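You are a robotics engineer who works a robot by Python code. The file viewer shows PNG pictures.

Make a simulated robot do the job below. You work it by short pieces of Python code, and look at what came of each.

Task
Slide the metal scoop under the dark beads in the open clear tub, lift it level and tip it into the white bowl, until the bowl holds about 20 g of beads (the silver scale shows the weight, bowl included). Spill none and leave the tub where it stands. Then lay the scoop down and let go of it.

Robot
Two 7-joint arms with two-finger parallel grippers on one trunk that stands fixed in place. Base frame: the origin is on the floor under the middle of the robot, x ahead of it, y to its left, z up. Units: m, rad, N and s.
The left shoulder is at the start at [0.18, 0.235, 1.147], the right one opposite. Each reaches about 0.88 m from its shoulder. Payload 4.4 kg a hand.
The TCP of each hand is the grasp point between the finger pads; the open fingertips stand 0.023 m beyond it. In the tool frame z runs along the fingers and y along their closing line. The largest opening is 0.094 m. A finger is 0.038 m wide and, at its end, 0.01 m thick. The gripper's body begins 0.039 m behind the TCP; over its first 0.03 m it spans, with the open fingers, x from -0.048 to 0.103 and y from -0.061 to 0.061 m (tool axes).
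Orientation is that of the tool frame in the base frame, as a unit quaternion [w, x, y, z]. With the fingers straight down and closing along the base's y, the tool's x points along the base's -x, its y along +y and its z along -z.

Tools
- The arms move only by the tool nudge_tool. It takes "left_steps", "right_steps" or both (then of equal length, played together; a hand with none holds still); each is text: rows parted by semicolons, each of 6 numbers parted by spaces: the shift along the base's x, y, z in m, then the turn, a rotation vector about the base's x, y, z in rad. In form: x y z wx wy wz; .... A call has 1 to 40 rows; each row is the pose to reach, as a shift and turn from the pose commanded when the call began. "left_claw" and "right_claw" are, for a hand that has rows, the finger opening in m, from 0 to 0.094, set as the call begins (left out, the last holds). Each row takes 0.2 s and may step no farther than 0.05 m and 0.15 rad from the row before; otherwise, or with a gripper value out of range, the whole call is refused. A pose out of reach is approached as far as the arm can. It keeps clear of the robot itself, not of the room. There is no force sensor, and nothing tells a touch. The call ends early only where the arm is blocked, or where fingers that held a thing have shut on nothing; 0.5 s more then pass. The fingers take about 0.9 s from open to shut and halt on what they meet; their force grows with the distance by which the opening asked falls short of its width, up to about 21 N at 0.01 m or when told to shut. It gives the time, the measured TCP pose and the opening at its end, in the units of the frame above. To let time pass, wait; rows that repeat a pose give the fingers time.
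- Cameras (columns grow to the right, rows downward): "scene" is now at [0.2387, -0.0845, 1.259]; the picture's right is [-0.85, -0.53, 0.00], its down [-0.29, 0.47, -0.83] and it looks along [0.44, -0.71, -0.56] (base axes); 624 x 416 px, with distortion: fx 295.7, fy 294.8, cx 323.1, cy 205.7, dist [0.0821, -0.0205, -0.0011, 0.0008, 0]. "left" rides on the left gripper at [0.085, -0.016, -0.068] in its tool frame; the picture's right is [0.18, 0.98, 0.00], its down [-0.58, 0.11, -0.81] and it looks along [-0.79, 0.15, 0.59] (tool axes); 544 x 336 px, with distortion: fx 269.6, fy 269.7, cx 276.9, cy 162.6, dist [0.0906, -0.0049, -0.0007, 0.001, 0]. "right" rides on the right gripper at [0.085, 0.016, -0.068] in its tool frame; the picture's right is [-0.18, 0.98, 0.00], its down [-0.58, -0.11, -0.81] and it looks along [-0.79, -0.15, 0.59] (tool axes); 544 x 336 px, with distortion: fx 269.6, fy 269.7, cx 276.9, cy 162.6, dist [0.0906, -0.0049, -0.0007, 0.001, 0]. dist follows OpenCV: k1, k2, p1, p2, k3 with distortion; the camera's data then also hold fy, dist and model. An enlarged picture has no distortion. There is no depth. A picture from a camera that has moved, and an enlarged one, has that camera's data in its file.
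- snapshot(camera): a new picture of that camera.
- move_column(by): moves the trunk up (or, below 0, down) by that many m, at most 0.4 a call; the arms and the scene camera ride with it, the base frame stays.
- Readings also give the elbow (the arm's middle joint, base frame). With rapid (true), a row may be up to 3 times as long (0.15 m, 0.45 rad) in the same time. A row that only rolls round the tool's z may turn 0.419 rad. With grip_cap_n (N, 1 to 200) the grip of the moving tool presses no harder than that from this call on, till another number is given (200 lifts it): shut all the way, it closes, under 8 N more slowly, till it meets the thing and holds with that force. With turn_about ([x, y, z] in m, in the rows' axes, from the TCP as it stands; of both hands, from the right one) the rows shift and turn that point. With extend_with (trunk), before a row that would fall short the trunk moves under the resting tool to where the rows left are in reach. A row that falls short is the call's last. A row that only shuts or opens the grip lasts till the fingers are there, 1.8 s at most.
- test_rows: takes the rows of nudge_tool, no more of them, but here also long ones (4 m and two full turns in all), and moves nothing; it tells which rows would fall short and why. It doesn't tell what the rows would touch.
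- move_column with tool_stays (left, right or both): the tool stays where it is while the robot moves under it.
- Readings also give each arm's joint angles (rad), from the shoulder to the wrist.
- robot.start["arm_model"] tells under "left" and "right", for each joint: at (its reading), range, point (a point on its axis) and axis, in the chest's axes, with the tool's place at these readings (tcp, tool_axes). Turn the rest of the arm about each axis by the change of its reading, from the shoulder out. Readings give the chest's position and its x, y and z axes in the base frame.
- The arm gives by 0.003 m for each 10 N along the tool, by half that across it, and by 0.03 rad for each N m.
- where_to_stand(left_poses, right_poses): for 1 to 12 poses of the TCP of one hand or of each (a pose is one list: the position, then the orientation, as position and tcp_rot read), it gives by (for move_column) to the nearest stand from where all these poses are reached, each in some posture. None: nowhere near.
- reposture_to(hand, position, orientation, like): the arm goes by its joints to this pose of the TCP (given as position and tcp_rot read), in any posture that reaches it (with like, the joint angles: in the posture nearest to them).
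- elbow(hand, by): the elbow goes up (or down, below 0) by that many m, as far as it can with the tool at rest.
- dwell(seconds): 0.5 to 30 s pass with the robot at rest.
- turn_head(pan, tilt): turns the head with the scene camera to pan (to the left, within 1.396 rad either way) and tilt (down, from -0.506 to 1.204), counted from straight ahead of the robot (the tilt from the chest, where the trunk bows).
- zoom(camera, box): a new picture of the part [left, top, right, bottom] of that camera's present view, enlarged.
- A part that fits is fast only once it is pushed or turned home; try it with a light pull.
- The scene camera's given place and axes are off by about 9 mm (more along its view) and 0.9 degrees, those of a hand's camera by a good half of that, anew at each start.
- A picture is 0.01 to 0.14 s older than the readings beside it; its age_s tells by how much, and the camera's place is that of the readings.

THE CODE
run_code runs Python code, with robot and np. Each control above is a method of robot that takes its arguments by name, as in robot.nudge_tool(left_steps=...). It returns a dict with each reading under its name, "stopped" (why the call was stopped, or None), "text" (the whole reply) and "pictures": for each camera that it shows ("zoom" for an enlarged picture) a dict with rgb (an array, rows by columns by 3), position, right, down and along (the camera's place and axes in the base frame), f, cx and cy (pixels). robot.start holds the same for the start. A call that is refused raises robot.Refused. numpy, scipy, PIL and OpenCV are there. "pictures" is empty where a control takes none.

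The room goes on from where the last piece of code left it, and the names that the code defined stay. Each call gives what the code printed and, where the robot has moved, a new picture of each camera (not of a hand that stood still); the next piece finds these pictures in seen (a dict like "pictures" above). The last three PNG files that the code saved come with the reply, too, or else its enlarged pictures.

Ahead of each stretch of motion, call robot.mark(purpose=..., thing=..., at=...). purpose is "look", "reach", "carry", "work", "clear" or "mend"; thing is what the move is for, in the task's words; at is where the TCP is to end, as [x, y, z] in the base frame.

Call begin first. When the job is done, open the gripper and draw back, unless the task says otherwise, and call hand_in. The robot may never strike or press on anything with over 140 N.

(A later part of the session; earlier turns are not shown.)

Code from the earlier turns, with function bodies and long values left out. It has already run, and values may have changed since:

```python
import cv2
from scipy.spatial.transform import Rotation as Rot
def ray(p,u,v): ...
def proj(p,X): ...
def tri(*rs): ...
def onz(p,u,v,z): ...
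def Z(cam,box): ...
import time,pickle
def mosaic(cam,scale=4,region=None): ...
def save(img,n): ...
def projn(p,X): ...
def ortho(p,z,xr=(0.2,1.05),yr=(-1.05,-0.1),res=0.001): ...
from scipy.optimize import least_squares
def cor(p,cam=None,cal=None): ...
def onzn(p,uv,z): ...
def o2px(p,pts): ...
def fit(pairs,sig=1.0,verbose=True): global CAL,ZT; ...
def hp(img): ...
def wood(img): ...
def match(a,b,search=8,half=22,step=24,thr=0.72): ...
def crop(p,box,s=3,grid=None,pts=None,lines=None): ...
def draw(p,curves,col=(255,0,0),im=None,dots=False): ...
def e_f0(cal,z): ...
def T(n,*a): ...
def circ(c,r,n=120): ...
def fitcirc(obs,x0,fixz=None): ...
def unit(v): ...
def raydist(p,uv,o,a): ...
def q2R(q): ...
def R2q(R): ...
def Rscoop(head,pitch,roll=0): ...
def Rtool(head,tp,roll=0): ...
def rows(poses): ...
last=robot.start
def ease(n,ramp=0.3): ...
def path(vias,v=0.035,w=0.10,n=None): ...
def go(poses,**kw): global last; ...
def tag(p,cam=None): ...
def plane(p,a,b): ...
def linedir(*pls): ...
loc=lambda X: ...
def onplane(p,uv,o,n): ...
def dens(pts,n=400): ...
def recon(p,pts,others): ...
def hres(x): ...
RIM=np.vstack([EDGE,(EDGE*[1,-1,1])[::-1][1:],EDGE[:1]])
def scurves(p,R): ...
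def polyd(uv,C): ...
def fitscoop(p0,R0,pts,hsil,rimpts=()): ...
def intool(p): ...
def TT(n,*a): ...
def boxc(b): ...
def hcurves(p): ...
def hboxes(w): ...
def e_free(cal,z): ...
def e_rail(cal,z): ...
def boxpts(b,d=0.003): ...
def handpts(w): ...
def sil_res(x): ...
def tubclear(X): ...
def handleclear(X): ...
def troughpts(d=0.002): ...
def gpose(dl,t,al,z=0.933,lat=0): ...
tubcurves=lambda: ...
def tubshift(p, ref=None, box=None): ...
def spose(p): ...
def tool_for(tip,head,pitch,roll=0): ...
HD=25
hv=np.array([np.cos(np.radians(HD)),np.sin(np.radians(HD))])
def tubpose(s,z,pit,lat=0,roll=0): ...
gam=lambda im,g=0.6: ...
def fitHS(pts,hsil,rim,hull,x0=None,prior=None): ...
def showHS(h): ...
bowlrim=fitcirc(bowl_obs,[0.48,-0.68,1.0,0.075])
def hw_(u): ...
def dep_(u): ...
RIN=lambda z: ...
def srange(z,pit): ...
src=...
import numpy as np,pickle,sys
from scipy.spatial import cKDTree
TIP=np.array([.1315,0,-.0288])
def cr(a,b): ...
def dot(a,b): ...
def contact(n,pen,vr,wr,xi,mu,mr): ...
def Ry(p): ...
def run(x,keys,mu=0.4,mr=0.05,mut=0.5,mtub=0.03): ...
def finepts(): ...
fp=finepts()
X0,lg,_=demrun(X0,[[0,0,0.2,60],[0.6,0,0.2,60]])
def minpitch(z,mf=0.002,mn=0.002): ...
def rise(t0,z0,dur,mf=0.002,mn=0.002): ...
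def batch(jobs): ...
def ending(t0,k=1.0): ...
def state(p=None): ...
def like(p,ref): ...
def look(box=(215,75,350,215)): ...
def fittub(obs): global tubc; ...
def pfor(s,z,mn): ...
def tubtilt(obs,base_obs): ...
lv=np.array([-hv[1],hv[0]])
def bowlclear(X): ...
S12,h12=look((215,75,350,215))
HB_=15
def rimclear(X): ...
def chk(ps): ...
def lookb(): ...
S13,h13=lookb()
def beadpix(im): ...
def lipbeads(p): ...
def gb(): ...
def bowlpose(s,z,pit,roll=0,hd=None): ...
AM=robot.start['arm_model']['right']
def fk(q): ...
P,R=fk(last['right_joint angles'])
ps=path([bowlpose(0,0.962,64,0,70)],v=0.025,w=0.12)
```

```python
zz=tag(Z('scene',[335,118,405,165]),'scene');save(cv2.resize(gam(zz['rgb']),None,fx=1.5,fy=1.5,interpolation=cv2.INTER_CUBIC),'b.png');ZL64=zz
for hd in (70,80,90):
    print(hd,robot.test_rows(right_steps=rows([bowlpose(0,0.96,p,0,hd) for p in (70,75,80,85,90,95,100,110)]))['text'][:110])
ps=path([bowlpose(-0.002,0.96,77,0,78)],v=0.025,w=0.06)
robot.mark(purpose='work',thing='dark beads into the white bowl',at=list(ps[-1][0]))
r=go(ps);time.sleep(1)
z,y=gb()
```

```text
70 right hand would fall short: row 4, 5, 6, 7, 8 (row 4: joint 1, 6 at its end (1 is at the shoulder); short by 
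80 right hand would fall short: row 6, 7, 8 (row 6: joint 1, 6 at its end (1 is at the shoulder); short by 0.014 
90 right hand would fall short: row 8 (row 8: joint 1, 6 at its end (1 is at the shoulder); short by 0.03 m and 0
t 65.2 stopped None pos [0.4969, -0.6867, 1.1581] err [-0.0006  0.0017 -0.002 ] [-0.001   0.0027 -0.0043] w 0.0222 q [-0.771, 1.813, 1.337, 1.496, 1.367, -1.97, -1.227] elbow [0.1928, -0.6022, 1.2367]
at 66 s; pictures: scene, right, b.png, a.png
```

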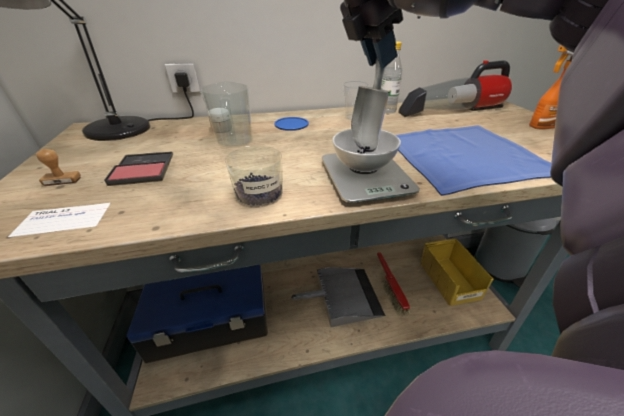

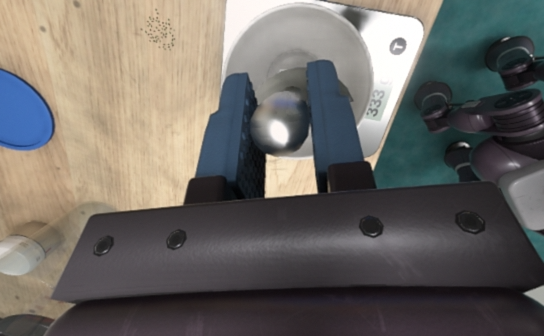

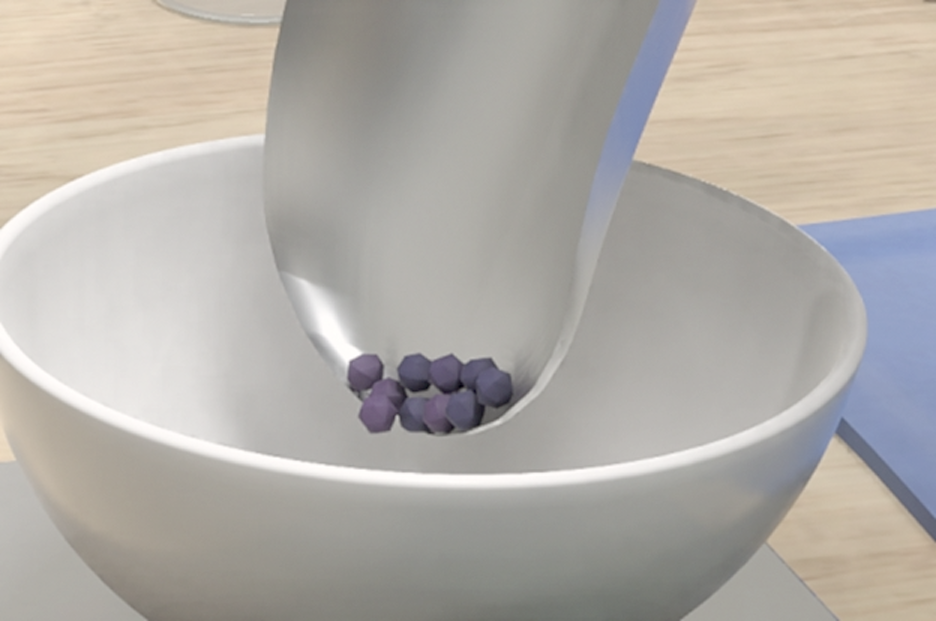

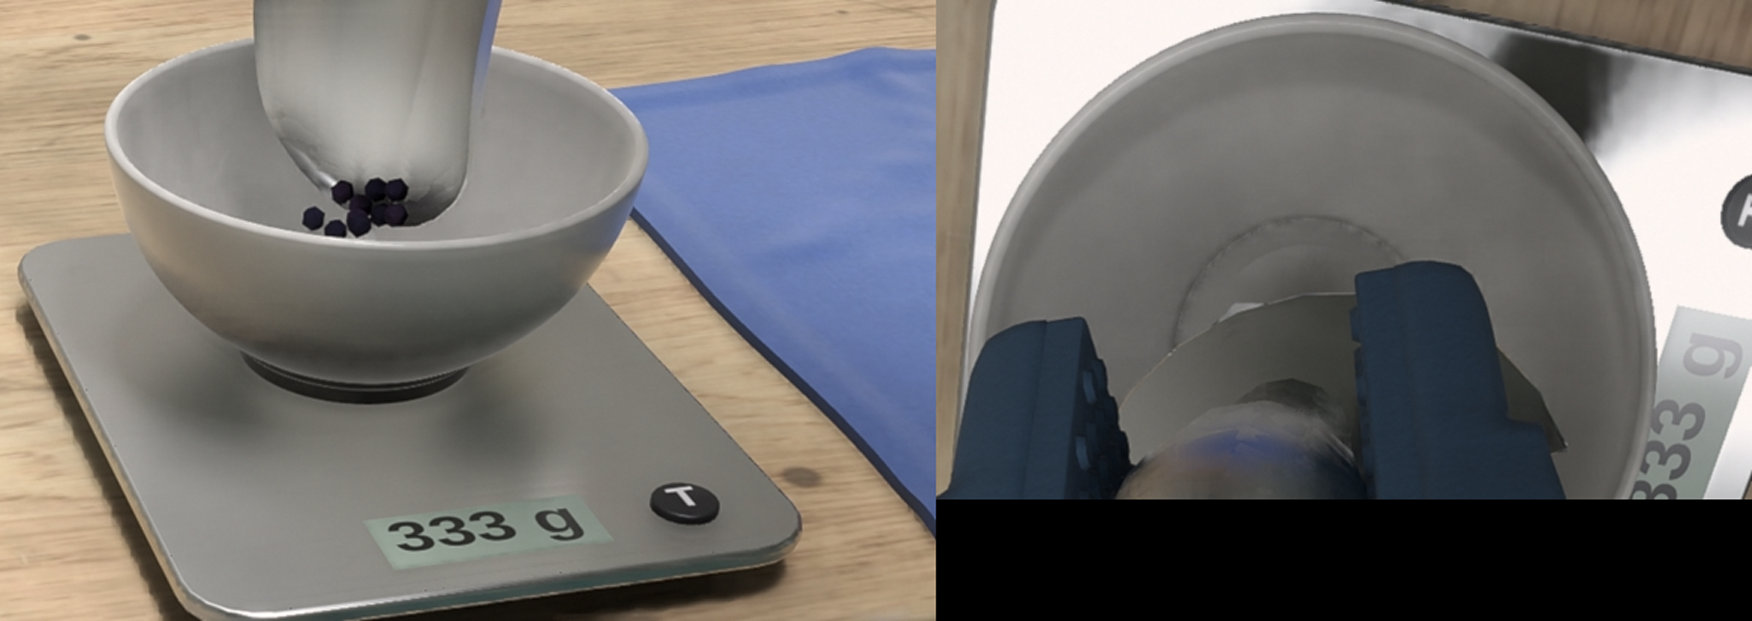

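```python
ims=[]
for i in range(3):
    zz=tag(Z('scene',[330,125,434,200]),'scene');ims.append(gam(zz['rgb']));time.sleep(1.0)
save(np.hstack(ims),'b.png')
y=tag(Z('right',[235,40,375,170]),'right');save(cv2.resize(gam(y['rgb']),None,fx=2.5,fy=2.5,interpolation=cv2.INTER_CUBIC),'a.png')
```

```text
at 66 s; pictures: b.png, a.png
```

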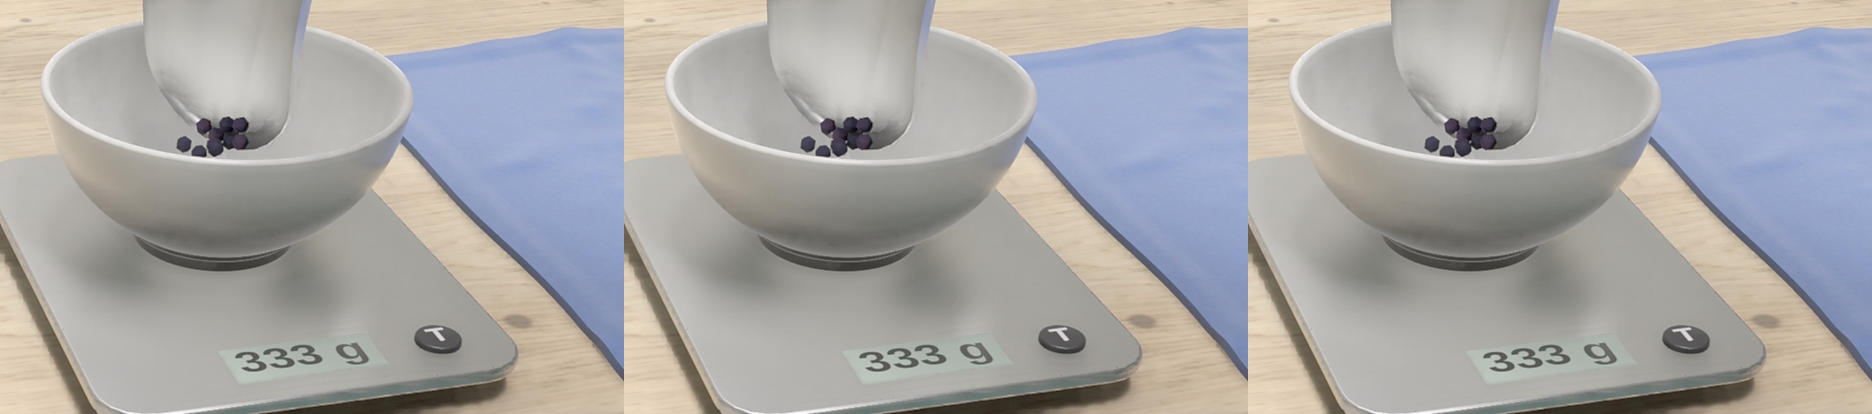

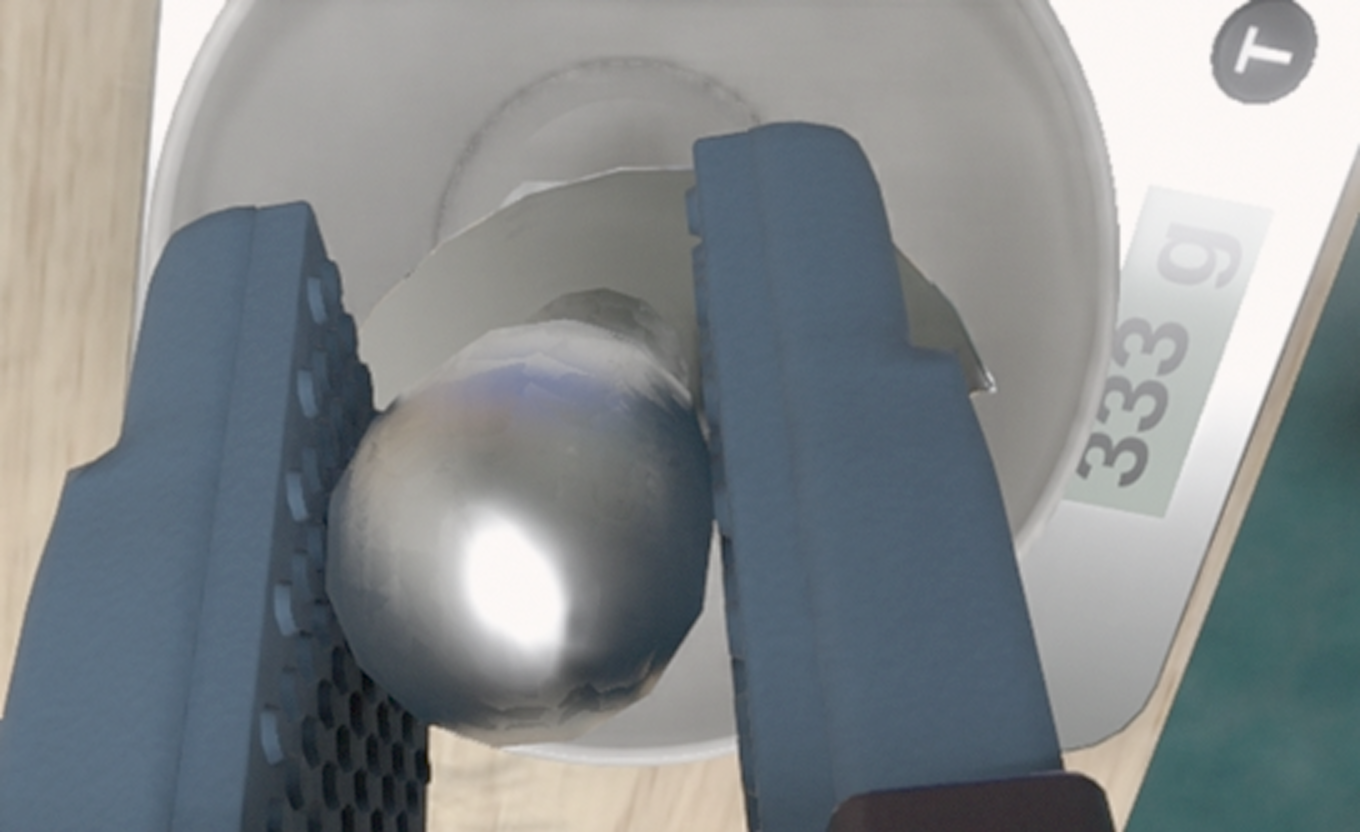

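```python
ps=path([bowlpose(-0.006,0.96,90,0,88)],v=0.025,w=0.07)
print(robot.test_rows(right_steps=rows(ps))['text'])
robot.mark(purpose='work',thing='dark beads into the white bowl',at=list(ps[-1][0]))
r=go(ps);time.sleep(1)
z,y=gb()
```

```text
every row is in reach
t 67.3 stopped None pos [0.502, -0.6459, 1.1593] err [-0.      0.0013  0.0008] [-0.002  -0.0008  0.0027] w 0.0222 q [-0.833, 1.801, 1.388, 1.742, 1.18, -1.969, -1.208] elbow [0.1876, -0.6006, 1.2384]
at 67 s; pictures: scene, right, a.png
```

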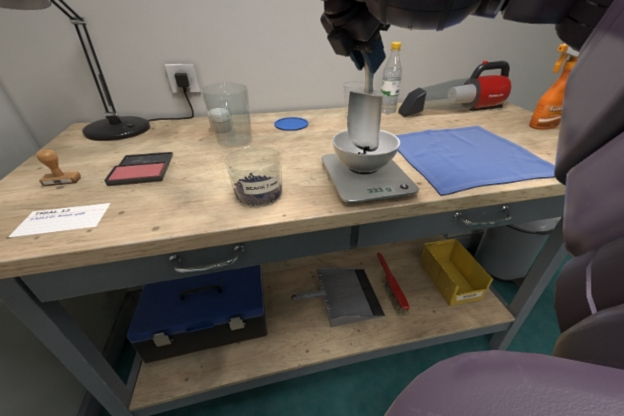

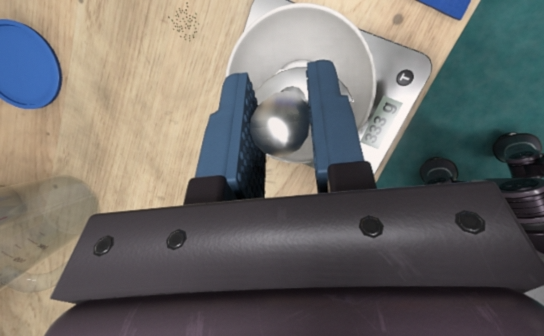

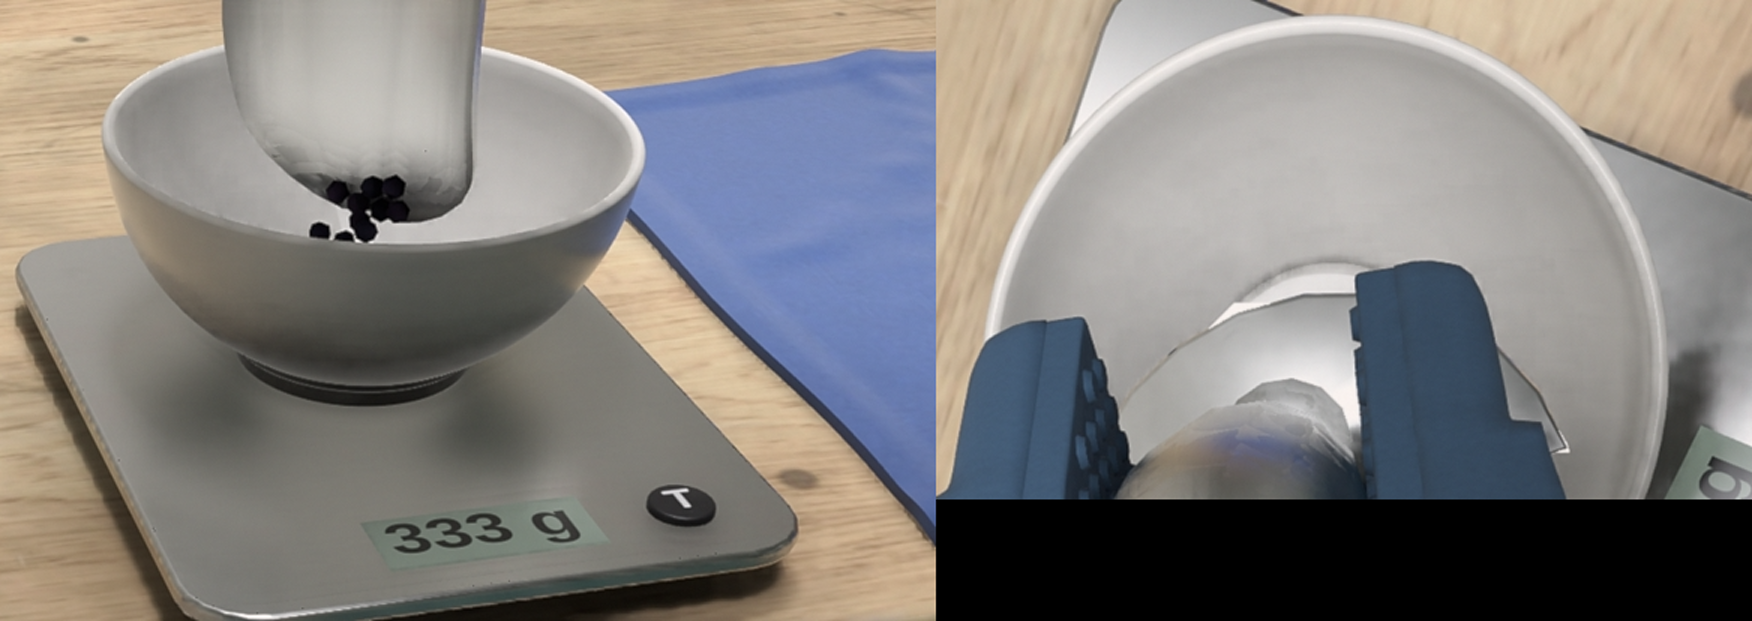

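```python
Z77=zz
Z90=tag(Z('scene',[330,125,434,200]),'scene')
def inscoop(p):
    o,R=spose(p);c=cor(p);q=dict(p);Ri=R.inv()
    q.update(position=Ri.apply(c['position']-o),right=Ri.apply(c['right']),down=Ri.apply(c['down']),along=Ri.apply(c['along']));return q
a77=crop(Z77,[160,95,290,175],6);a90=like(Z90,a77);a64=like(ZL64,a77)
save(gam(np.vstack([np.hstack([a64['rgb'],a77['rgb']]),np.hstack([a90['rgb'],draw(a90,scurves(*spose(a90)))])]),0.5),'a.png')
```

```text
at 67 s; pictures: a.png
```

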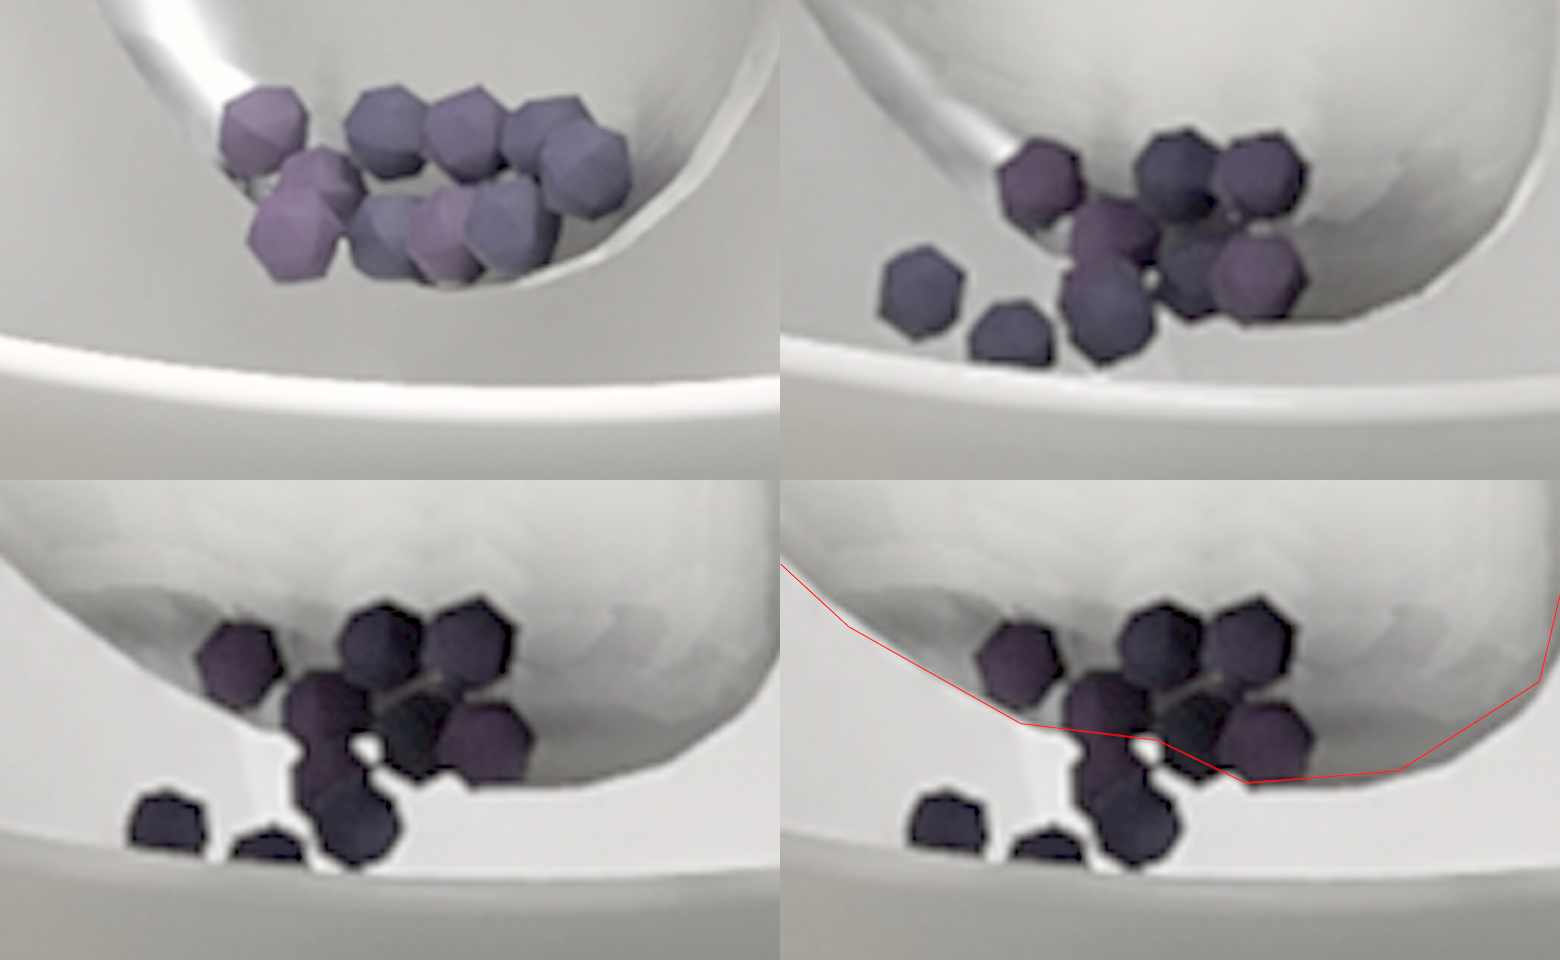

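```python
def TS(n,*a):
    X,e=tri(*[ray(inscoop(p),*uv) for p,uv in a]);print(n,X,e);return X
TS('topleft',(a64,(263,130)),(a77,(261,181)),(a90,(240,183)),(S12,(210,321)))
TS('topleft b',(a64,(263,130)),(a77,(261,181)),(a90,(240,183)),(S12,(183,323)),(S13,(261,302)))
TS('top2',(a64,(390,130)),(a77,(400,175)),(a90,(382,165)))
TS('top3',(a64,(468,132)),(a77,(483,175)),(a90,(470,162)))
TS('mid',(a64,(320,190)),(a77,(335,237)),(a90,(327,232)))
TS('low2',(a64,(388,237)),(a77,(415,275)),(a90,(418,258)))
TS('low3',(a64,(448,238)),(a77,(479,279)),(a90,(487,265)))
TS('low1',(a64,(293,236)),(a90,(333,298)))
TS('air1',(a77,(142,292)),(a90,(167,352)))
TS('air2',(a77,(232,344)),(a90,(270,390)))
TS('air3',(a77,(329,318)),(a90,(357,345)))
for p,uv in [(a77,(142,292)),(a90,(167,352)),(a77,(232,344)),(a90,(270,390)),(a77,(329,318)),(a90,(357,345))]:
    print([ (onzn(cor(p),uv,zq)[:2]-bowlrim[:2]).round(3) for zq in (0.93,0.94,0.95)])
```

```text
topleft [ 0.1234 -0.0058 -0.0193] [0.0007, 0.0007, 0.0005, 0.0005]
topleft b [ 0.1275 -0.0067 -0.022 ] [0.0034, 0.004, 0.0025, 0.0047, 0.0052]
top2 [ 0.1202  0.0037 -0.0213] [0.0002, 0.0008, 0.0006]
top3 [ 0.1181  0.0104 -0.0208] [0.0002, 0.0008, 0.0006]
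mid [ 0.1257  0.0002 -0.0208] [0.0003, 0.0008, 0.0006]
low2 [ 0.1267  0.0064 -0.022 ] [0.0003, 0.0008, 0.0005]
low3 [ 0.1249  0.0125 -0.0204] [0.0003, 0.0008, 0.0006]
low1 [ 0.1292  0.0024 -0.0173] [0.0001, 0.0001]
air1 [ 0.1279 -0.0017 -0.0018] [0.0006, 0.0006]
air2 [ 0.1294  0.0054 -0.0031] [0.0005, 0.0005]
air3 [ 0.1269  0.0094 -0.0078] [0.0006, 0.0006]
[array([ 0.039, -0.051]), array([ 0.03 , -0.031]), array([ 0.021, -0.011])]
[array([ 0.033, -0.044]), array([ 0.024, -0.025]), array([ 0.015, -0.005])]
[array([ 0.029, -0.046]), array([ 0.021, -0.026]), array([ 0.012, -0.007])]
[array([ 0.024, -0.042]), array([ 0.015, -0.023]), array([ 0.006, -0.003])]
[array([ 0.025, -0.054]), array([ 0.017, -0.034]), array([ 0.008, -0.014])]
[array([ 0.021, -0.053]), array([ 0.013, -0.033]), array([ 0.004, -0.013])]
at 67 s; pictures: none, as the robot has not moved
```

```python
from scipy.optimize import minimize
def ik(p,R,q0):
    lo,hi=np.array(AM['range']).T
    def res(q):
        P,Rt=fk(q);return np.r_[(P[-1]-p)*30,(Rt*R.inv()).as_rotvec()*10,(q-q0)*0.05]
    s=least_squares(res,np.clip(q0,lo+1e-3,hi-1e-3),bounds=(lo,hi));return s.x,np.linalg.norm(s.fun[:6])
for hd in (90,100,110,120,135):
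    ps=[bowlpose(0,0.96,p,0,hd) for p in (95,100,105,110,115,120,125,130)]
    print(hd,robot.test_rows(right_steps=rows(ps))['text'][:130])
    q,e=ik(*ps[5],np.array(last['right_joint angles']));P,_=fk(q);print('   ',q,round(e,3),'wrist',P[5],'elbow',P[3])
```

```text
90 right hand would fall short: row 3, 4, 5, 6, 7, 8 (row 3: joint 1, 6 at its end (1 is at the shoulder); short by 0.014 m and 0.07 
    [-1.1519  1.8855  1.4377  2.0701  0.7968 -2.0071 -0.8579] 1.696 wrist [ 0.5141 -0.4327  1.1643] elbow [ 0.2177 -0.5949  1.2436]
100 right hand would fall short: row 5, 6, 7, 8 (row 5: joint 1, 6 at its end (1 is at the shoulder); short by 0.009 m and 0.052 rad; 
    [-1.1519  1.8013  1.4669  2.2297  0.7244 -2.0071 -0.9313] 0.743 wrist [ 0.4696 -0.4135  1.1707] elbow [ 0.1867 -0.6001  1.245 ]
110 right hand would fall short: row 8 (row 8: joint 1, 6 at its end (1 is at the shoulder); short by 0.018 m and 0.087 rad; another p
    [-0.9409  1.7012  1.3017  2.3638  0.6329 -1.9824 -1.0504] 0.0 wrist [ 0.4274 -0.4042  1.1725] elbow [ 0.1518 -0.6074  1.2287]
120 right hand would fall short: row 8 (row 8: joint 1, 4 at its end (1 is at the shoulder); short by 0.012 m and 0.052 rad; the last 
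    [-0.9509  1.5405  1.3135  2.4529  0.5366 -1.787  -1.192 ] 0.0 wrist [ 0.3822 -0.4209  1.1725] elbow [ 0.0929 -0.6077  1.2154]
135 right hand would fall short: row 7, 8 (row 7: joint 4 at its end (1 is at the shoulder); short by 0.016 m and 0.07 rad; the last p
    [-0.9246  1.2706  1.305   2.5069  0.4693 -1.3982 -1.4462] 0.001 wrist [ 0.3216 -0.46    1.1725] elbow [-0.0005 -0.589   1.1817]
at 67 s; pictures: scene
```

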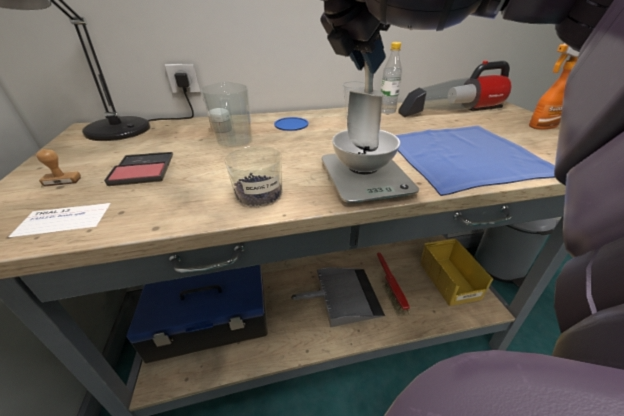

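```python
ps=path([bowlpose(-0.012,0.968,108,0,112)],v=0.025,w=0.08);chk(ps[::2])
print(robot.test_rows(right_steps=rows(ps))['text'])
robot.mark(purpose='work',thing='dark beads into the white bowl',at=list(ps[-1][0]))
r=go(ps);time.sleep(1)
z,y=gb();Z108=z
```

```text
[ 0.5008 -0.6453  1.1581] [ 0.5    -0.6773  0.9599] [ -80.   89. -168.] rim 0.032 hand-bowl 0.142 tub 0.158 hand-tub 0.203 low 0.960
[ 0.4934 -0.6333  1.1554] [ 0.4993 -0.6802  0.9603] [ -77.   85. -171.] rim 0.029 hand-bowl 0.139 tub 0.156 hand-tub 0.195 low 0.960
[ 0.4849 -0.6195  1.1523] [ 0.5003 -0.6823  0.9623] [ -73.   80. -175.] rim 0.028 hand-bowl 0.136 tub 0.153 hand-tub 0.187 low 0.962
[ 0.4765 -0.6058  1.1493] [ 0.503  -0.6826  0.9657] [ -70.   75. -178.] rim 0.029 hand-bowl 0.133 tub 0.150 hand-tub 0.182 low 0.965
[ 0.4721 -0.5986  1.1477] [ 0.5049 -0.6819  0.968 ] [ -68.   72. -180.] rim 0.030 hand-bowl 0.132 tub 0.148 hand-tub 0.181 low 0.967
every row is in reach
t 69.6 stopped None pos [0.4724, -0.5978, 1.1466] err [ 0.0003  0.0008 -0.0011] [ 0.0033 -0.0047  0.0018] w 0.0222 q [-0.84, 1.625, 1.372, 2.19, 0.827, -1.829, -1.316] elbow [0.1265, -0.6099, 1.2166]
at 70 s; pictures: scene, right, a.png
```

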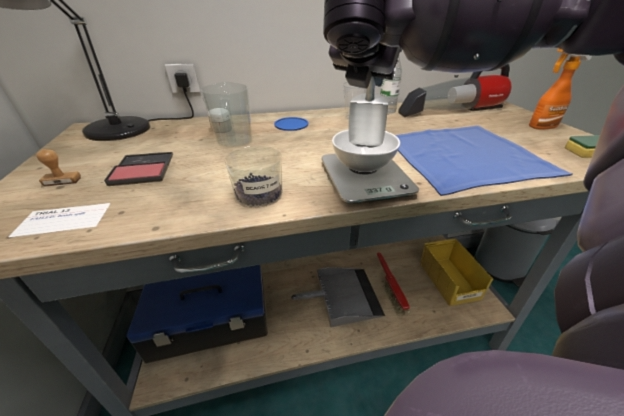

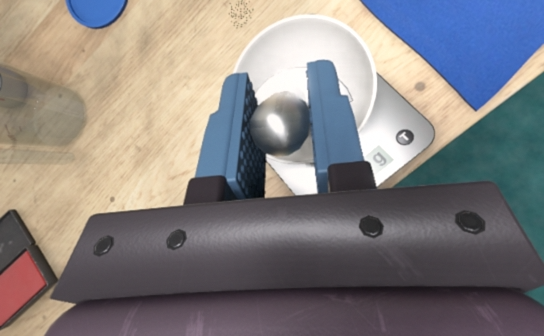

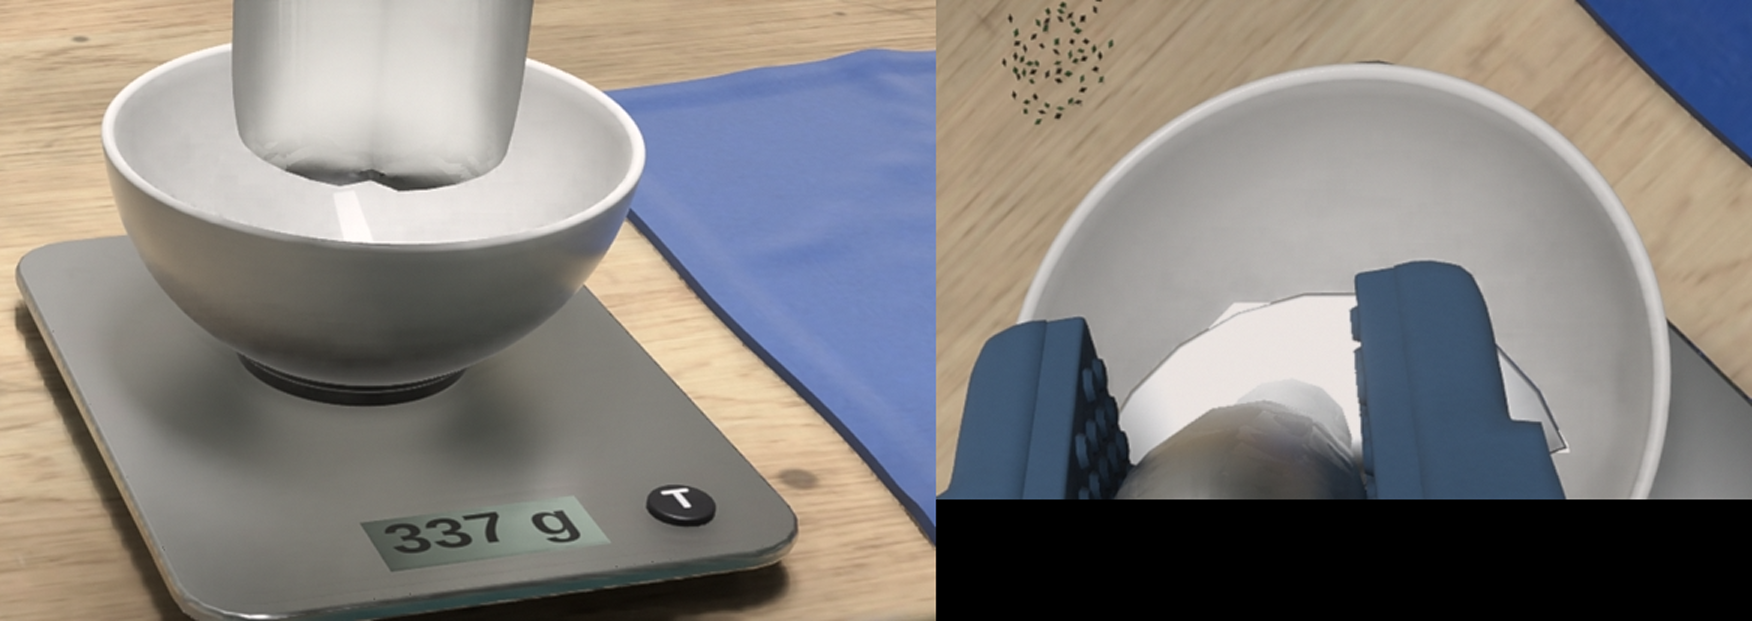

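```python
def mksdf(fp,name):
    g0=np.array([-.006,-.046,-.041]);gs=0.001
    Gd=g0+gs*np.stack(np.meshgrid(np.arange(146),np.arange(93),np.arange(51),indexing='ij'),-1)
    dd,ix=cKDTree(fp).query(Gd.reshape(-1,3),distance_upper_bound=0.008);ok=np.isfinite(dd);ix[~ok]=0;dd[~ok]=0.008
    nn=(Gd.reshape(-1,3)-fp[ix])/np.maximum(dd,1e-6)[:,None]
    pickle.dump(dict(g0=g0,gs=gs,F=[dd.reshape(Gd.shape[:3])]+[nn[:,q].reshape(Gd.shape[:3]).copy() for q in range(3)]),open(name,'wb'))
rimd=dens(RIM[:-1],700)
def wall(vm): return np.array([[u,v,w2] for u,v,w in rimd if abs(v)<=vm and u>0.07 for w2 in np.arange(w,-0.001,0.0005)])
mksdf(np.vstack([fp,wall(1)]),'sdfB.pkl');mksdf(np.vstack([fp,wall(0.012)]),'sdfF.pkl')
src2=src.replace("def run(x,keys,mu=0.4,mr=0.05,mut=0.5,mtub=0.03):","def run(x,keys,mu=0.4,mr=0.05,mut=0.5,mtub=0.03,sdf='sdf.pkl'):\n    F=pickle.load(open(sdf,'rb'))['F']")
open('dem.py','w').write(src2)
first=[[0,-0.011,0.028,66],[0.7,-0.003,0.008,65],[0.8,-0.003,0.008,65],[1.3,0.010,0.0075,60],[1.9,0.027,0.0075,52.4],[2.3,0.036,0.010,48],[2.7,0.044,0.015,43],[3.2,0.049,0.022,38],[3.6,0.052,0.031,35],[3.9,0.055,0.039,31],[4.5,0.057,0.062,19]]
VAR={'N':dict(sdf='sdf.pkl'),'B':dict(sdf='sdfB.pkl'),'F':dict(sdf='sdfF.pkl')}
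FR=[dict(mu=0.3,mr=0.6,mut=0.4),dict(mu=0.5,mr=0.2,mut=0.4)]
jobs=[('f'+n+str(i),X0,first,{**v,**q}) for n,v in VAR.items() for i,q in enumerate(FR)]
batch(jobs)
for j in jobs:
    x,lg,_=pickle.load(open(f'res_{j[0]}.pkl','rb'));print(j[0],'slide at .8,1.9,2.7:',lg[[7,18,26],7]*1e3)
```

```text
fN0 n end 48.0 n max 53.0 torque -0.095 0.125 Fz max 0.62 tub mm 1.9 out 0
fN1 n end 59.0 n max 60.0 torque -0.139 0.131 Fz max 1.06 tub mm 6.2 out 0
fB0 n end 0.0 n max 16.0 torque -0.112 0.057 Fz max 2.54 tub mm 9.2 out 0
fB1 n end 0.0 n max 16.0 torque -0.208 0.086 Fz max 3.79 tub mm 15.0 out 0
fF0 n end 19.0 n max 26.0 torque -0.107 0.084 Fz max 1.44 tub mm 6.3 out 0
fF1 n end 5.0 n max 24.0 torque -0.15 0.068 Fz max 2.4 tub mm 12.2 out 0
fN0 slide at .8,1.9,2.7: [0.   0.   1.93]
fN1 slide at .8,1.9,2.7: [0.     0.     2.1841]
fB0 slide at .8,1.9,2.7: [0.     4.1082 9.2185]
fB1 slide at .8,1.9,2.7: [ 0.      7.3321 14.9908]
fF0 slide at .8,1.9,2.7: [0.     3.606  6.2782]
fF1 slide at .8,1.9,2.7: [ 0.      7.5766 12.2142]
at 70 s; pictures: none, as the robot has not moved
```

```python
for z in (0.906,0.925,0.945):
    print(z,' '.join('%d:[%.0f,%.0f]'%(p,*(np.array(srange(z,p)[:2])*1e3)) for p in (110,105,100,95,90,85,80,75,70,60,50,40)))
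tl=lambda t:[[t+0.5,0.012,0.016,70],[t+1.0,0.020,0.034,52],[t+1.5,0.022,0.06,36]]
cands={
's90':[[0,-0.036,0.028,90],[0.8,-0.032,0.007,90],[1.8,-0.002,0.006,88]]+tl(1.8),
's80':[[0,-0.033,0.028,80],[0.8,-0.028,0.007,80],[1.8,0.006,0.006,79]]+tl(1.8),
's100':[[0,-0.036,0.032,100],[0.8,-0.031,0.011,100],[1.8,-0.003,0.006,90]]+tl(1.8),
'd90':[[0,-0.037,0.028,90],[0.6,-0.030,0.014,90],[1.2,-0.017,0.007,90],[1.8,-0.002,0.006,88]]+tl(1.8)}
jobs=[(c+n+str(i),X0,k,{**VAR[n],**FR[i]}) for c,k in cands.items() for n,i in (('B',0),('F',0),('F',1))]
batch(jobs)
```

```text
0.906 110:[-47,-22] 105:[-47,-14] 100:[-46,-6] 95:[-46,1] 90:[-45,7] 85:[-41,12] 80:[-33,17] 75:[-26,22] 70:[-18,26] 60:[0,34] 50:[22,39] 40:[51,43]
0.925 110:[-48,-16] 105:[-48,-9] 100:[-47,-3] 95:[-47,3] 90:[-46,8] 85:[-43,13] 80:[-37,18] 75:[-31,23] 70:[-25,28] 60:[-11,35] 50:[6,40] 40:[30,44]
0.945 110:[-49,-9] 105:[-49,-3] 100:[-48,2] 95:[-48,7] 90:[-47,13] 85:[-44,17] 80:[-40,21] 75:[-36,25] 70:[-32,29] 60:[-22,37] 50:[-10,42] 40:[6,45]
s90B0 n end 61.0 n max 94.0 torque -0.024 0.249 Fz max 6.42 tub mm 0.0 out 0
s90F0 n end 26.0 n max 112.0 torque -0.018 0.229 Fz max 4.71 tub mm 0.0 out 0
s90F1 n end 28.0 n max 117.0 torque -0.105 0.267 Fz max 4.93 tub mm 0.0 out 0
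s80B0 n end 42.0 n max 78.0 torque -0.135 0.229 Fz max 4.02 tub mm 0.0 out 0
s80F0 n end 17.0 n max 101.0 torque -0.099 0.143 Fz max 2.86 tub mm 0.0 out 0
s80F1 n end 25.0 n max 103.0 torque -0.16 0.224 Fz max 4.65 tub mm 0.0 out 0
s100B0 n end 69.0 n max 114.0 torque 0.0 0.222 Fz max 5.16 tub mm 0.0 out 0
s100F0 n end 28.0 n max 138.0 torque 0.0 0.162 Fz max 3.48 tub mm 0.0 out 0
s100F1 n end 36.0 n max 138.0 torque -0.023 0.214 Fz max 4.26 tub mm 0.0 out 0
d90B0 n end 51.0 n max 85.0 torque -0.044 0.256 Fz max 5.88 tub mm 0.0 out 0
d90F0 n end 26.0 n max 101.0 torque -0.061 0.236 Fz max 4.65 tub mm 0.0 out 0
d90F1 n end 29.0 n max 103.0 torque -0.045 0.239 Fz max 5.4 tub mm 0.0 out 0
at 70 s; pictures: none, as the robot has not moved
```

```python
tl=lambda t:[[t+0.5,0.014,0.017,70],[t+1.0,0.022,0.034,50],[t+1.5,0.024,0.06,34]]
cands={
'm88':[[0,-0.036,0.028,88],[0.7,-0.029,0.0115,88],[1.8,0.0,0.0105,86]]+tl(1.8),
'l86':[[0,-0.036,0.028,84],[0.7,-0.031,0.0115,85],[1.8,0.002,0.0075,85]]+tl(1.8)}
batch([(c+n+str(i),X0,k,{**VAR[n],**FR[i]}) for c,k in cands.items() for n,i in (('B',0),('F',0),('F',1))])
hv0=hv.copy()
def sethd(h):
    global HD,hv,lv
    HD=h;hv=np.array([np.cos(np.radians(HD)),np.sin(np.radians(HD))]);lv=np.array([-hv[1],hv[0]])
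for h in (40,55,65,75,90):
    sethd(h)
    ps=[bowlpose(0,1.015,90,0,100),tubpose(-0.02,1.015,80),tubpose(-0.03,0.96,84),tubpose(-0.033,0.91,87),tubpose(0.002,0.908,86),tubpose(0.022,0.934,50),tubpose(0.02,0.99,15),tubpose(0.01,1.03,2),bowlpose(0,1.03,4,0,h),bowlpose(0,0.97,50,0,max(h,65)),bowlpose(0,0.96,90,0,95)]
    print(h,robot.test_rows(right_steps=rows(ps))['text'][:150])
    q=np.array(last['right_joint angles']);o=[]
    for p in ps: q,e=ik(*p,q);o.append('%.2f/%.2f'%(q[3],q[5]))
    print('   ',o)
```

```text
m88B0 n end 28.0 n max 52.0 torque -0.077 0.12 Fz max 3.93 tub mm 0.0 out 0
m88F0 n end 15.0 n max 73.0 torque -0.053 0.114 Fz max 3.15 tub mm 0.0 out 0
m88F1 n end 23.0 n max 77.0 torque -0.093 0.13 Fz max 3.71 tub mm 0.0 out 0
l86B0 n end 49.0 n max 88.0 torque -0.075 0.203 Fz max 3.7 tub mm 0.0 out 0
l86F0 n end 23.0 n max 99.0 torque -0.053 0.173 Fz max 2.76 tub mm 0.0 out 0
l86F1 n end 25.0 n max 102.0 torque -0.086 0.243 Fz max 3.54 tub mm 0.0 out 0
40 right hand would fall short: row 2, 3, 4, 5, 6 (row 2: joint 1, 6 at its end (1 is at the shoulder); short by 0.183 m and 0.942 rad; another posture o
    ['1.77/-1.99', '1.14/-2.01', '1.20/-1.93', '1.22/-1.86', '1.12/-1.95', '1.53/-1.62', '1.68/-1.31', '1.68/-1.27', '1.02/-1.81', '1.08/-1.93', '1.81/-1.96']
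55 right hand would fall short: row 2, 3, 4, 5, 6, 9 (row 2: joint 1, 6 at its end (1 is at the shoulder); short by 0.178 m and 0.698 rad; another postur
    ['1.77/-1.99', '1.19/-2.01', '1.27/-1.93', '1.31/-1.85', '1.26/-1.85', '1.43/-1.61', '1.39/-1.42', '1.34/-1.43', '0.44/-2.01', '1.11/-1.45', '1.86/-1.17']
65 right hand would fall short: row 2, 3, 4, 5, 6, 9, 10 (row 2: joint 1, 6 at its end (1 is at the shoulder); short by 0.175 m and 0.541 rad; another po
    ['1.77/-1.99', '1.24/-2.01', '1.33/-1.93', '1.37/-1.86', '1.35/-1.85', '1.36/-1.63', '1.16/-1.49', '1.04/-1.56', '0.47/-2.01', '1.12/-1.51', '1.86/-1.17']
75 right hand would fall short: row 2, 3, 4, 5, 6, 8, 9, 10 (row 2: joint 1, 6 at its end (1 is at the shoulder); short by 0.17 m and 0.401 rad; another 
    ['1.77/-1.99', '1.28/-2.01', '1.38/-1.93', '1.44/-1.86', '1.43/-1.86', '1.28/-1.65', '0.90/-1.66', '0.82/-1.74', '0.48/-2.01', '1.10/-1.80', '1.91/-1.78']
90 right hand would fall short: row 2, 7, 8, 9, 10 (row 2: joint 1, 6 at its end (1 is at the shoulder); short by 0.154 m and 0.175 rad; another posture 
    ['1.77/-1.99', '1.35/-2.01', '1.46/-1.93', '1.53/-1.86', '1.56/-1.88', '1.18/-1.71', '0.43/-1.93', '0.59/-1.94', '0.49/-2.01', '0.90/-1.83', '1.81/-1.96']
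at 70 s; pictures: scene
```

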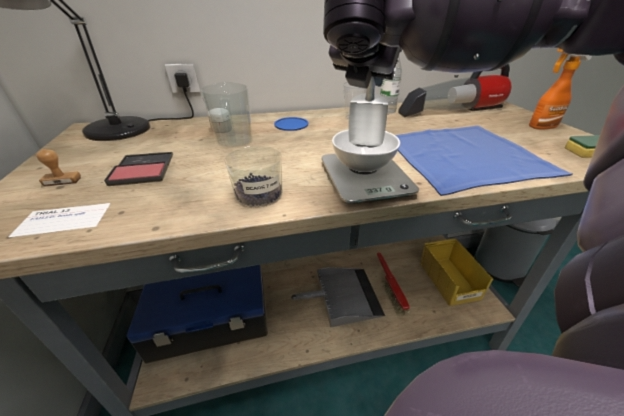

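```python
for h,pt in ((45,58),(60,60),(75,65),(90,72),(105,80),(120,84),(135,84)):
    sethd(h)
    ps=[bowlpose(0,1.012,min(pt+15,92),0,(112+h)/2),tubpose(-0.015,1.012,pt),tubpose(-0.026,0.955,(pt+84)/2),tubpose(-0.034,0.925,84),tubpose(-0.031,0.911,85),tubpose(0.002,0.908,85),tubpose(0.014,0.917,70),tubpose(0.022,0.934,50)]
    sethd(min(h,(h+40)/2));ps+=[tubpose(0.02,0.975,24)]
    sethd(min(h,40));ps+=[tubpose(0.01,1.03,2),bowlpose(0,1.03,4,0,30),bowlpose(0,0.97,45,0,55),bowlpose(0,0.96,70,0,75),bowlpose(0,0.96,90,0,95),bowlpose(-0.012,0.968,108,0,112)]
    print(h,robot.test_rows(right_steps=rows(ps))['text'][:150])
```

```text
45 right hand would fall short: row 2, 3, 4, 5, 6, 7 (row 2: joint 1, 6 at its end (1 is at the shoulder); short by 0.184 m and 0.646 rad; another postur
60 right hand would fall short: row 2, 3, 4, 5, 6 (row 2: joint 1, 6 at its end (1 is at the shoulder); short by 0.155 m and 0.454 rad; another posture o
75 every row is in reach
90 every row is in reach
105 every row is in reach
120 every row is in reach
135 every row is in reach
at 70 s; pictures: scene
```

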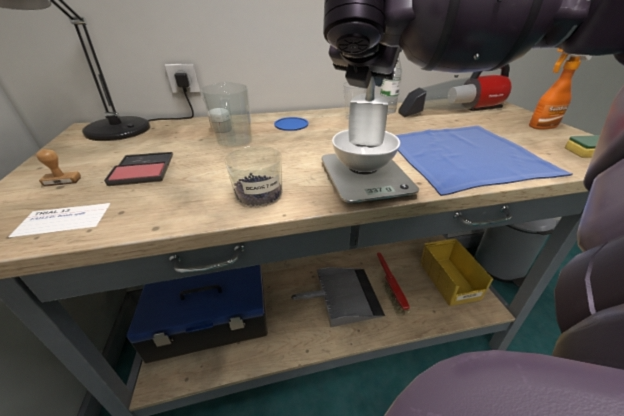

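```python
sethd(115)
ps=path([bowlpose(-0.012,1.012,94,0,112)],v=0.02,w=0.08)
robot.mark(purpose='carry',thing='metal scoop',at=list(tubpose(-0.028,0.95,84)[0]))
r=go(ps)
z=tag(Z('scene',[300,100,456,204]),'scene');save(cv2.resize(z['rgb'],None,fx=1.8,fy=1.8,interpolation=cv2.INTER_CUBIC),'a.png')
```

```text
t 71.1 stopped None pos [0.4896, -0.6403, 1.2062] err [ 0.0002  0.0011 -0.0018] [-0.0042 -0.0056  0.0021] w 0.0222 q [-0.78, 1.676, 1.504, 1.89, 1.073, -1.848, -1.599] elbow [0.1418, -0.609, 1.2256]
at 71 s; pictures: scene, right, a.png
```

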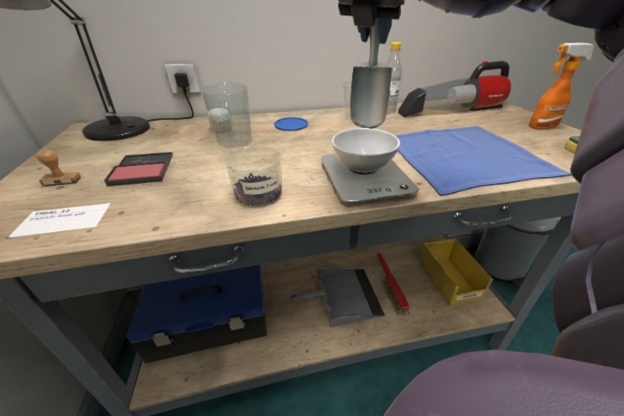

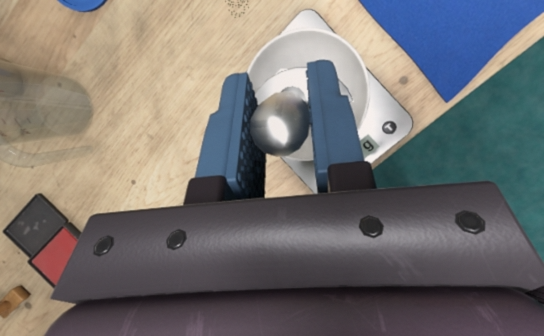

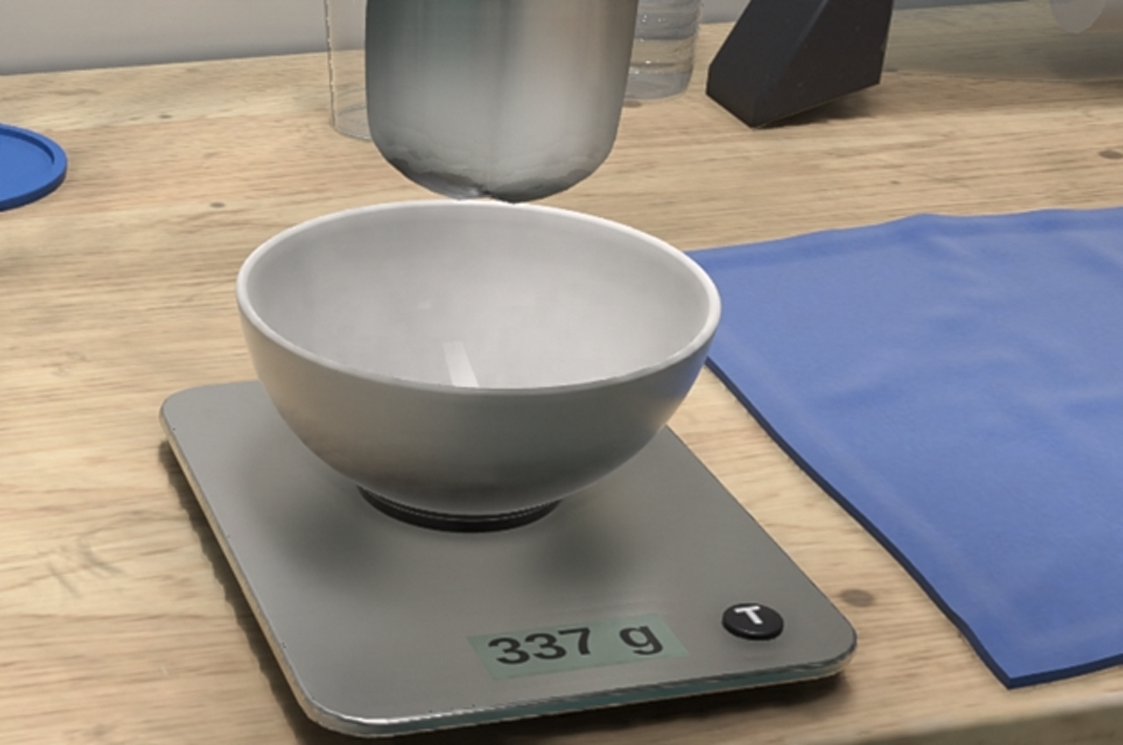

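```python
ps=path([tubpose(-0.026,1.012,84,lat=0.003),tubpose(-0.026,0.985,84),tubpose(-0.029,0.945,84)],v=0.028,w=0.1)
for p,R in ps:
    o,Rs=spose(dict(tcp=p,R=R));
    if (o+Rs.apply(TIP))[2]<1.005: state(dict(tcp=p,R=R))
print(robot.test_rows(right_steps=rows(ps))['text'])
# slow the corner so the lagging arm does not cut it
ps=path([tubpose(-0.027,1.014,85,lat=0.02),tubpose(-0.026,1.0,84),tubpose(-0.029,0.945,84)],v=0.022,w=0.1)
print();[state(dict(tcp=p,R=R)) for p,R in ps[-9:]]
print(robot.test_rows(right_steps=rows(ps))['text'])
robot.mark(purpose='carry',thing='metal scoop',at=list(ps[-1][0]))
r=go(ps);state()
S14,h14=look((200,75,335,215))
MR14=tag(mosaic('right',3,[200,10,400,200]));save(draw(MR14,tubcurves()+scurves(*spose(MR14))[:2]),'c.png')
```

```text
{'s': -0.026, 'lat': 0.0, 'z': 0.9854, 'pitch': 84.0, 'yaw': -0.0, 'roll': 0.0, 'low': 0.9854, 'far': 1.0, 'near': 0.0233}
{'s': -0.0271, 'lat': -0.0005, 'z': 0.964, 'pitch': 84.0, 'yaw': -0.0, 'roll': 0.0, 'low': 0.964, 'far': 1.0, 'near': 0.0148}
{'s': -0.0284, 'lat': -0.0002, 'z': 0.9499, 'pitch': 84.0, 'yaw': -0.0, 'roll': 0.0, 'low': 0.9499, 'far': 1.0, 'near': 0.0134}
{'s': -0.029, 'lat': -0.0, 'z': 0.945, 'pitch': 84.0, 'yaw': -0.0, 'roll': 0.0, 'low': 0.945, 'far': 1.0, 'near': 0.0133}
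every row is in reach

{'s': -0.0357, 'lat': 0.0584, 'z': 1.0144, 'pitch': 86.876, 'yaw': 0.0011, 'roll': 0.149, 'low': 1.0144}
{'s': -0.0309, 'lat': 0.0405, 'z': 1.0142, 'pitch': 86.0133, 'yaw': 0.0, 'roll': 0.0447, 'low': 1.0142}
{'s': -0.0275, 'lat': 0.0231, 'z': 1.014, 'pitch': 85.154, 'yaw': -0.0, 'roll': 0.0012, 'low': 1.014}
{'s': -0.0259, 'lat': 0.0034, 'z': 1.0057, 'pitch': 84.1596, 'yaw': 0.0, 'roll': -0.0001, 'low': 1.0057}
{'s': -0.0263, 'lat': -0.0005, 'z': 0.9906, 'pitch': 84.0, 'yaw': -0.0, 'roll': 0.0, 'low': 0.9906}
{'s': -0.0268, 'lat': -0.0008, 'z': 0.9743, 'pitch': 84.0, 'yaw': -0.0, 'roll': 0.0, 'low': 0.9743, 'far': 1.0, 'near': 0.0171}
{'s': -0.0277, 'lat': -0.0005, 'z': 0.9594, 'pitch': 84.0, 'yaw': -0.0, 'roll': 0.0, 'low': 0.9594, 'far': 1.0, 'near': 0.014}
{'s': -0.0286, 'lat': -0.0002, 'z': 0.9488, 'pitch': 84.0, 'yaw': -0.0, 'roll': 0.0, 'low': 0.9488, 'far': 1.0, 'near': 0.0134}
{'s': -0.029, 'lat': -0.0, 'z': 0.945, 'pitch': 84.0, 'yaw': -0.0, 'roll': 0.0, 'low': 0.945, 'far': 1.0, 'near': 0.0133}
every row is in reach
t 75.1 stopped None pos [0.6608, -0.4894, 1.1452] err [ 0.0003  0.001  -0.0004] [0.0013 0.0003 0.0002] w 0.0222 q [-0.82, 2.218, 1.34, 1.602, 1.363, -1.723, -1.311] elbow [0.327, -0.537, 1.2729]
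{'s': -0.028, 'lat': -0.0008, 'z': 0.9446, 'pitch': 83.9247, 'yaw': -0.015, 'roll': -0.0113, 'low': 0.9446, 'far': 1.0, 'near': 0.0128}
tub shift (np.float64(-10.2), np.float64(0.6), 0.61)
at 75 s; pictures: scene, right, a.png, b.png, c.png
```

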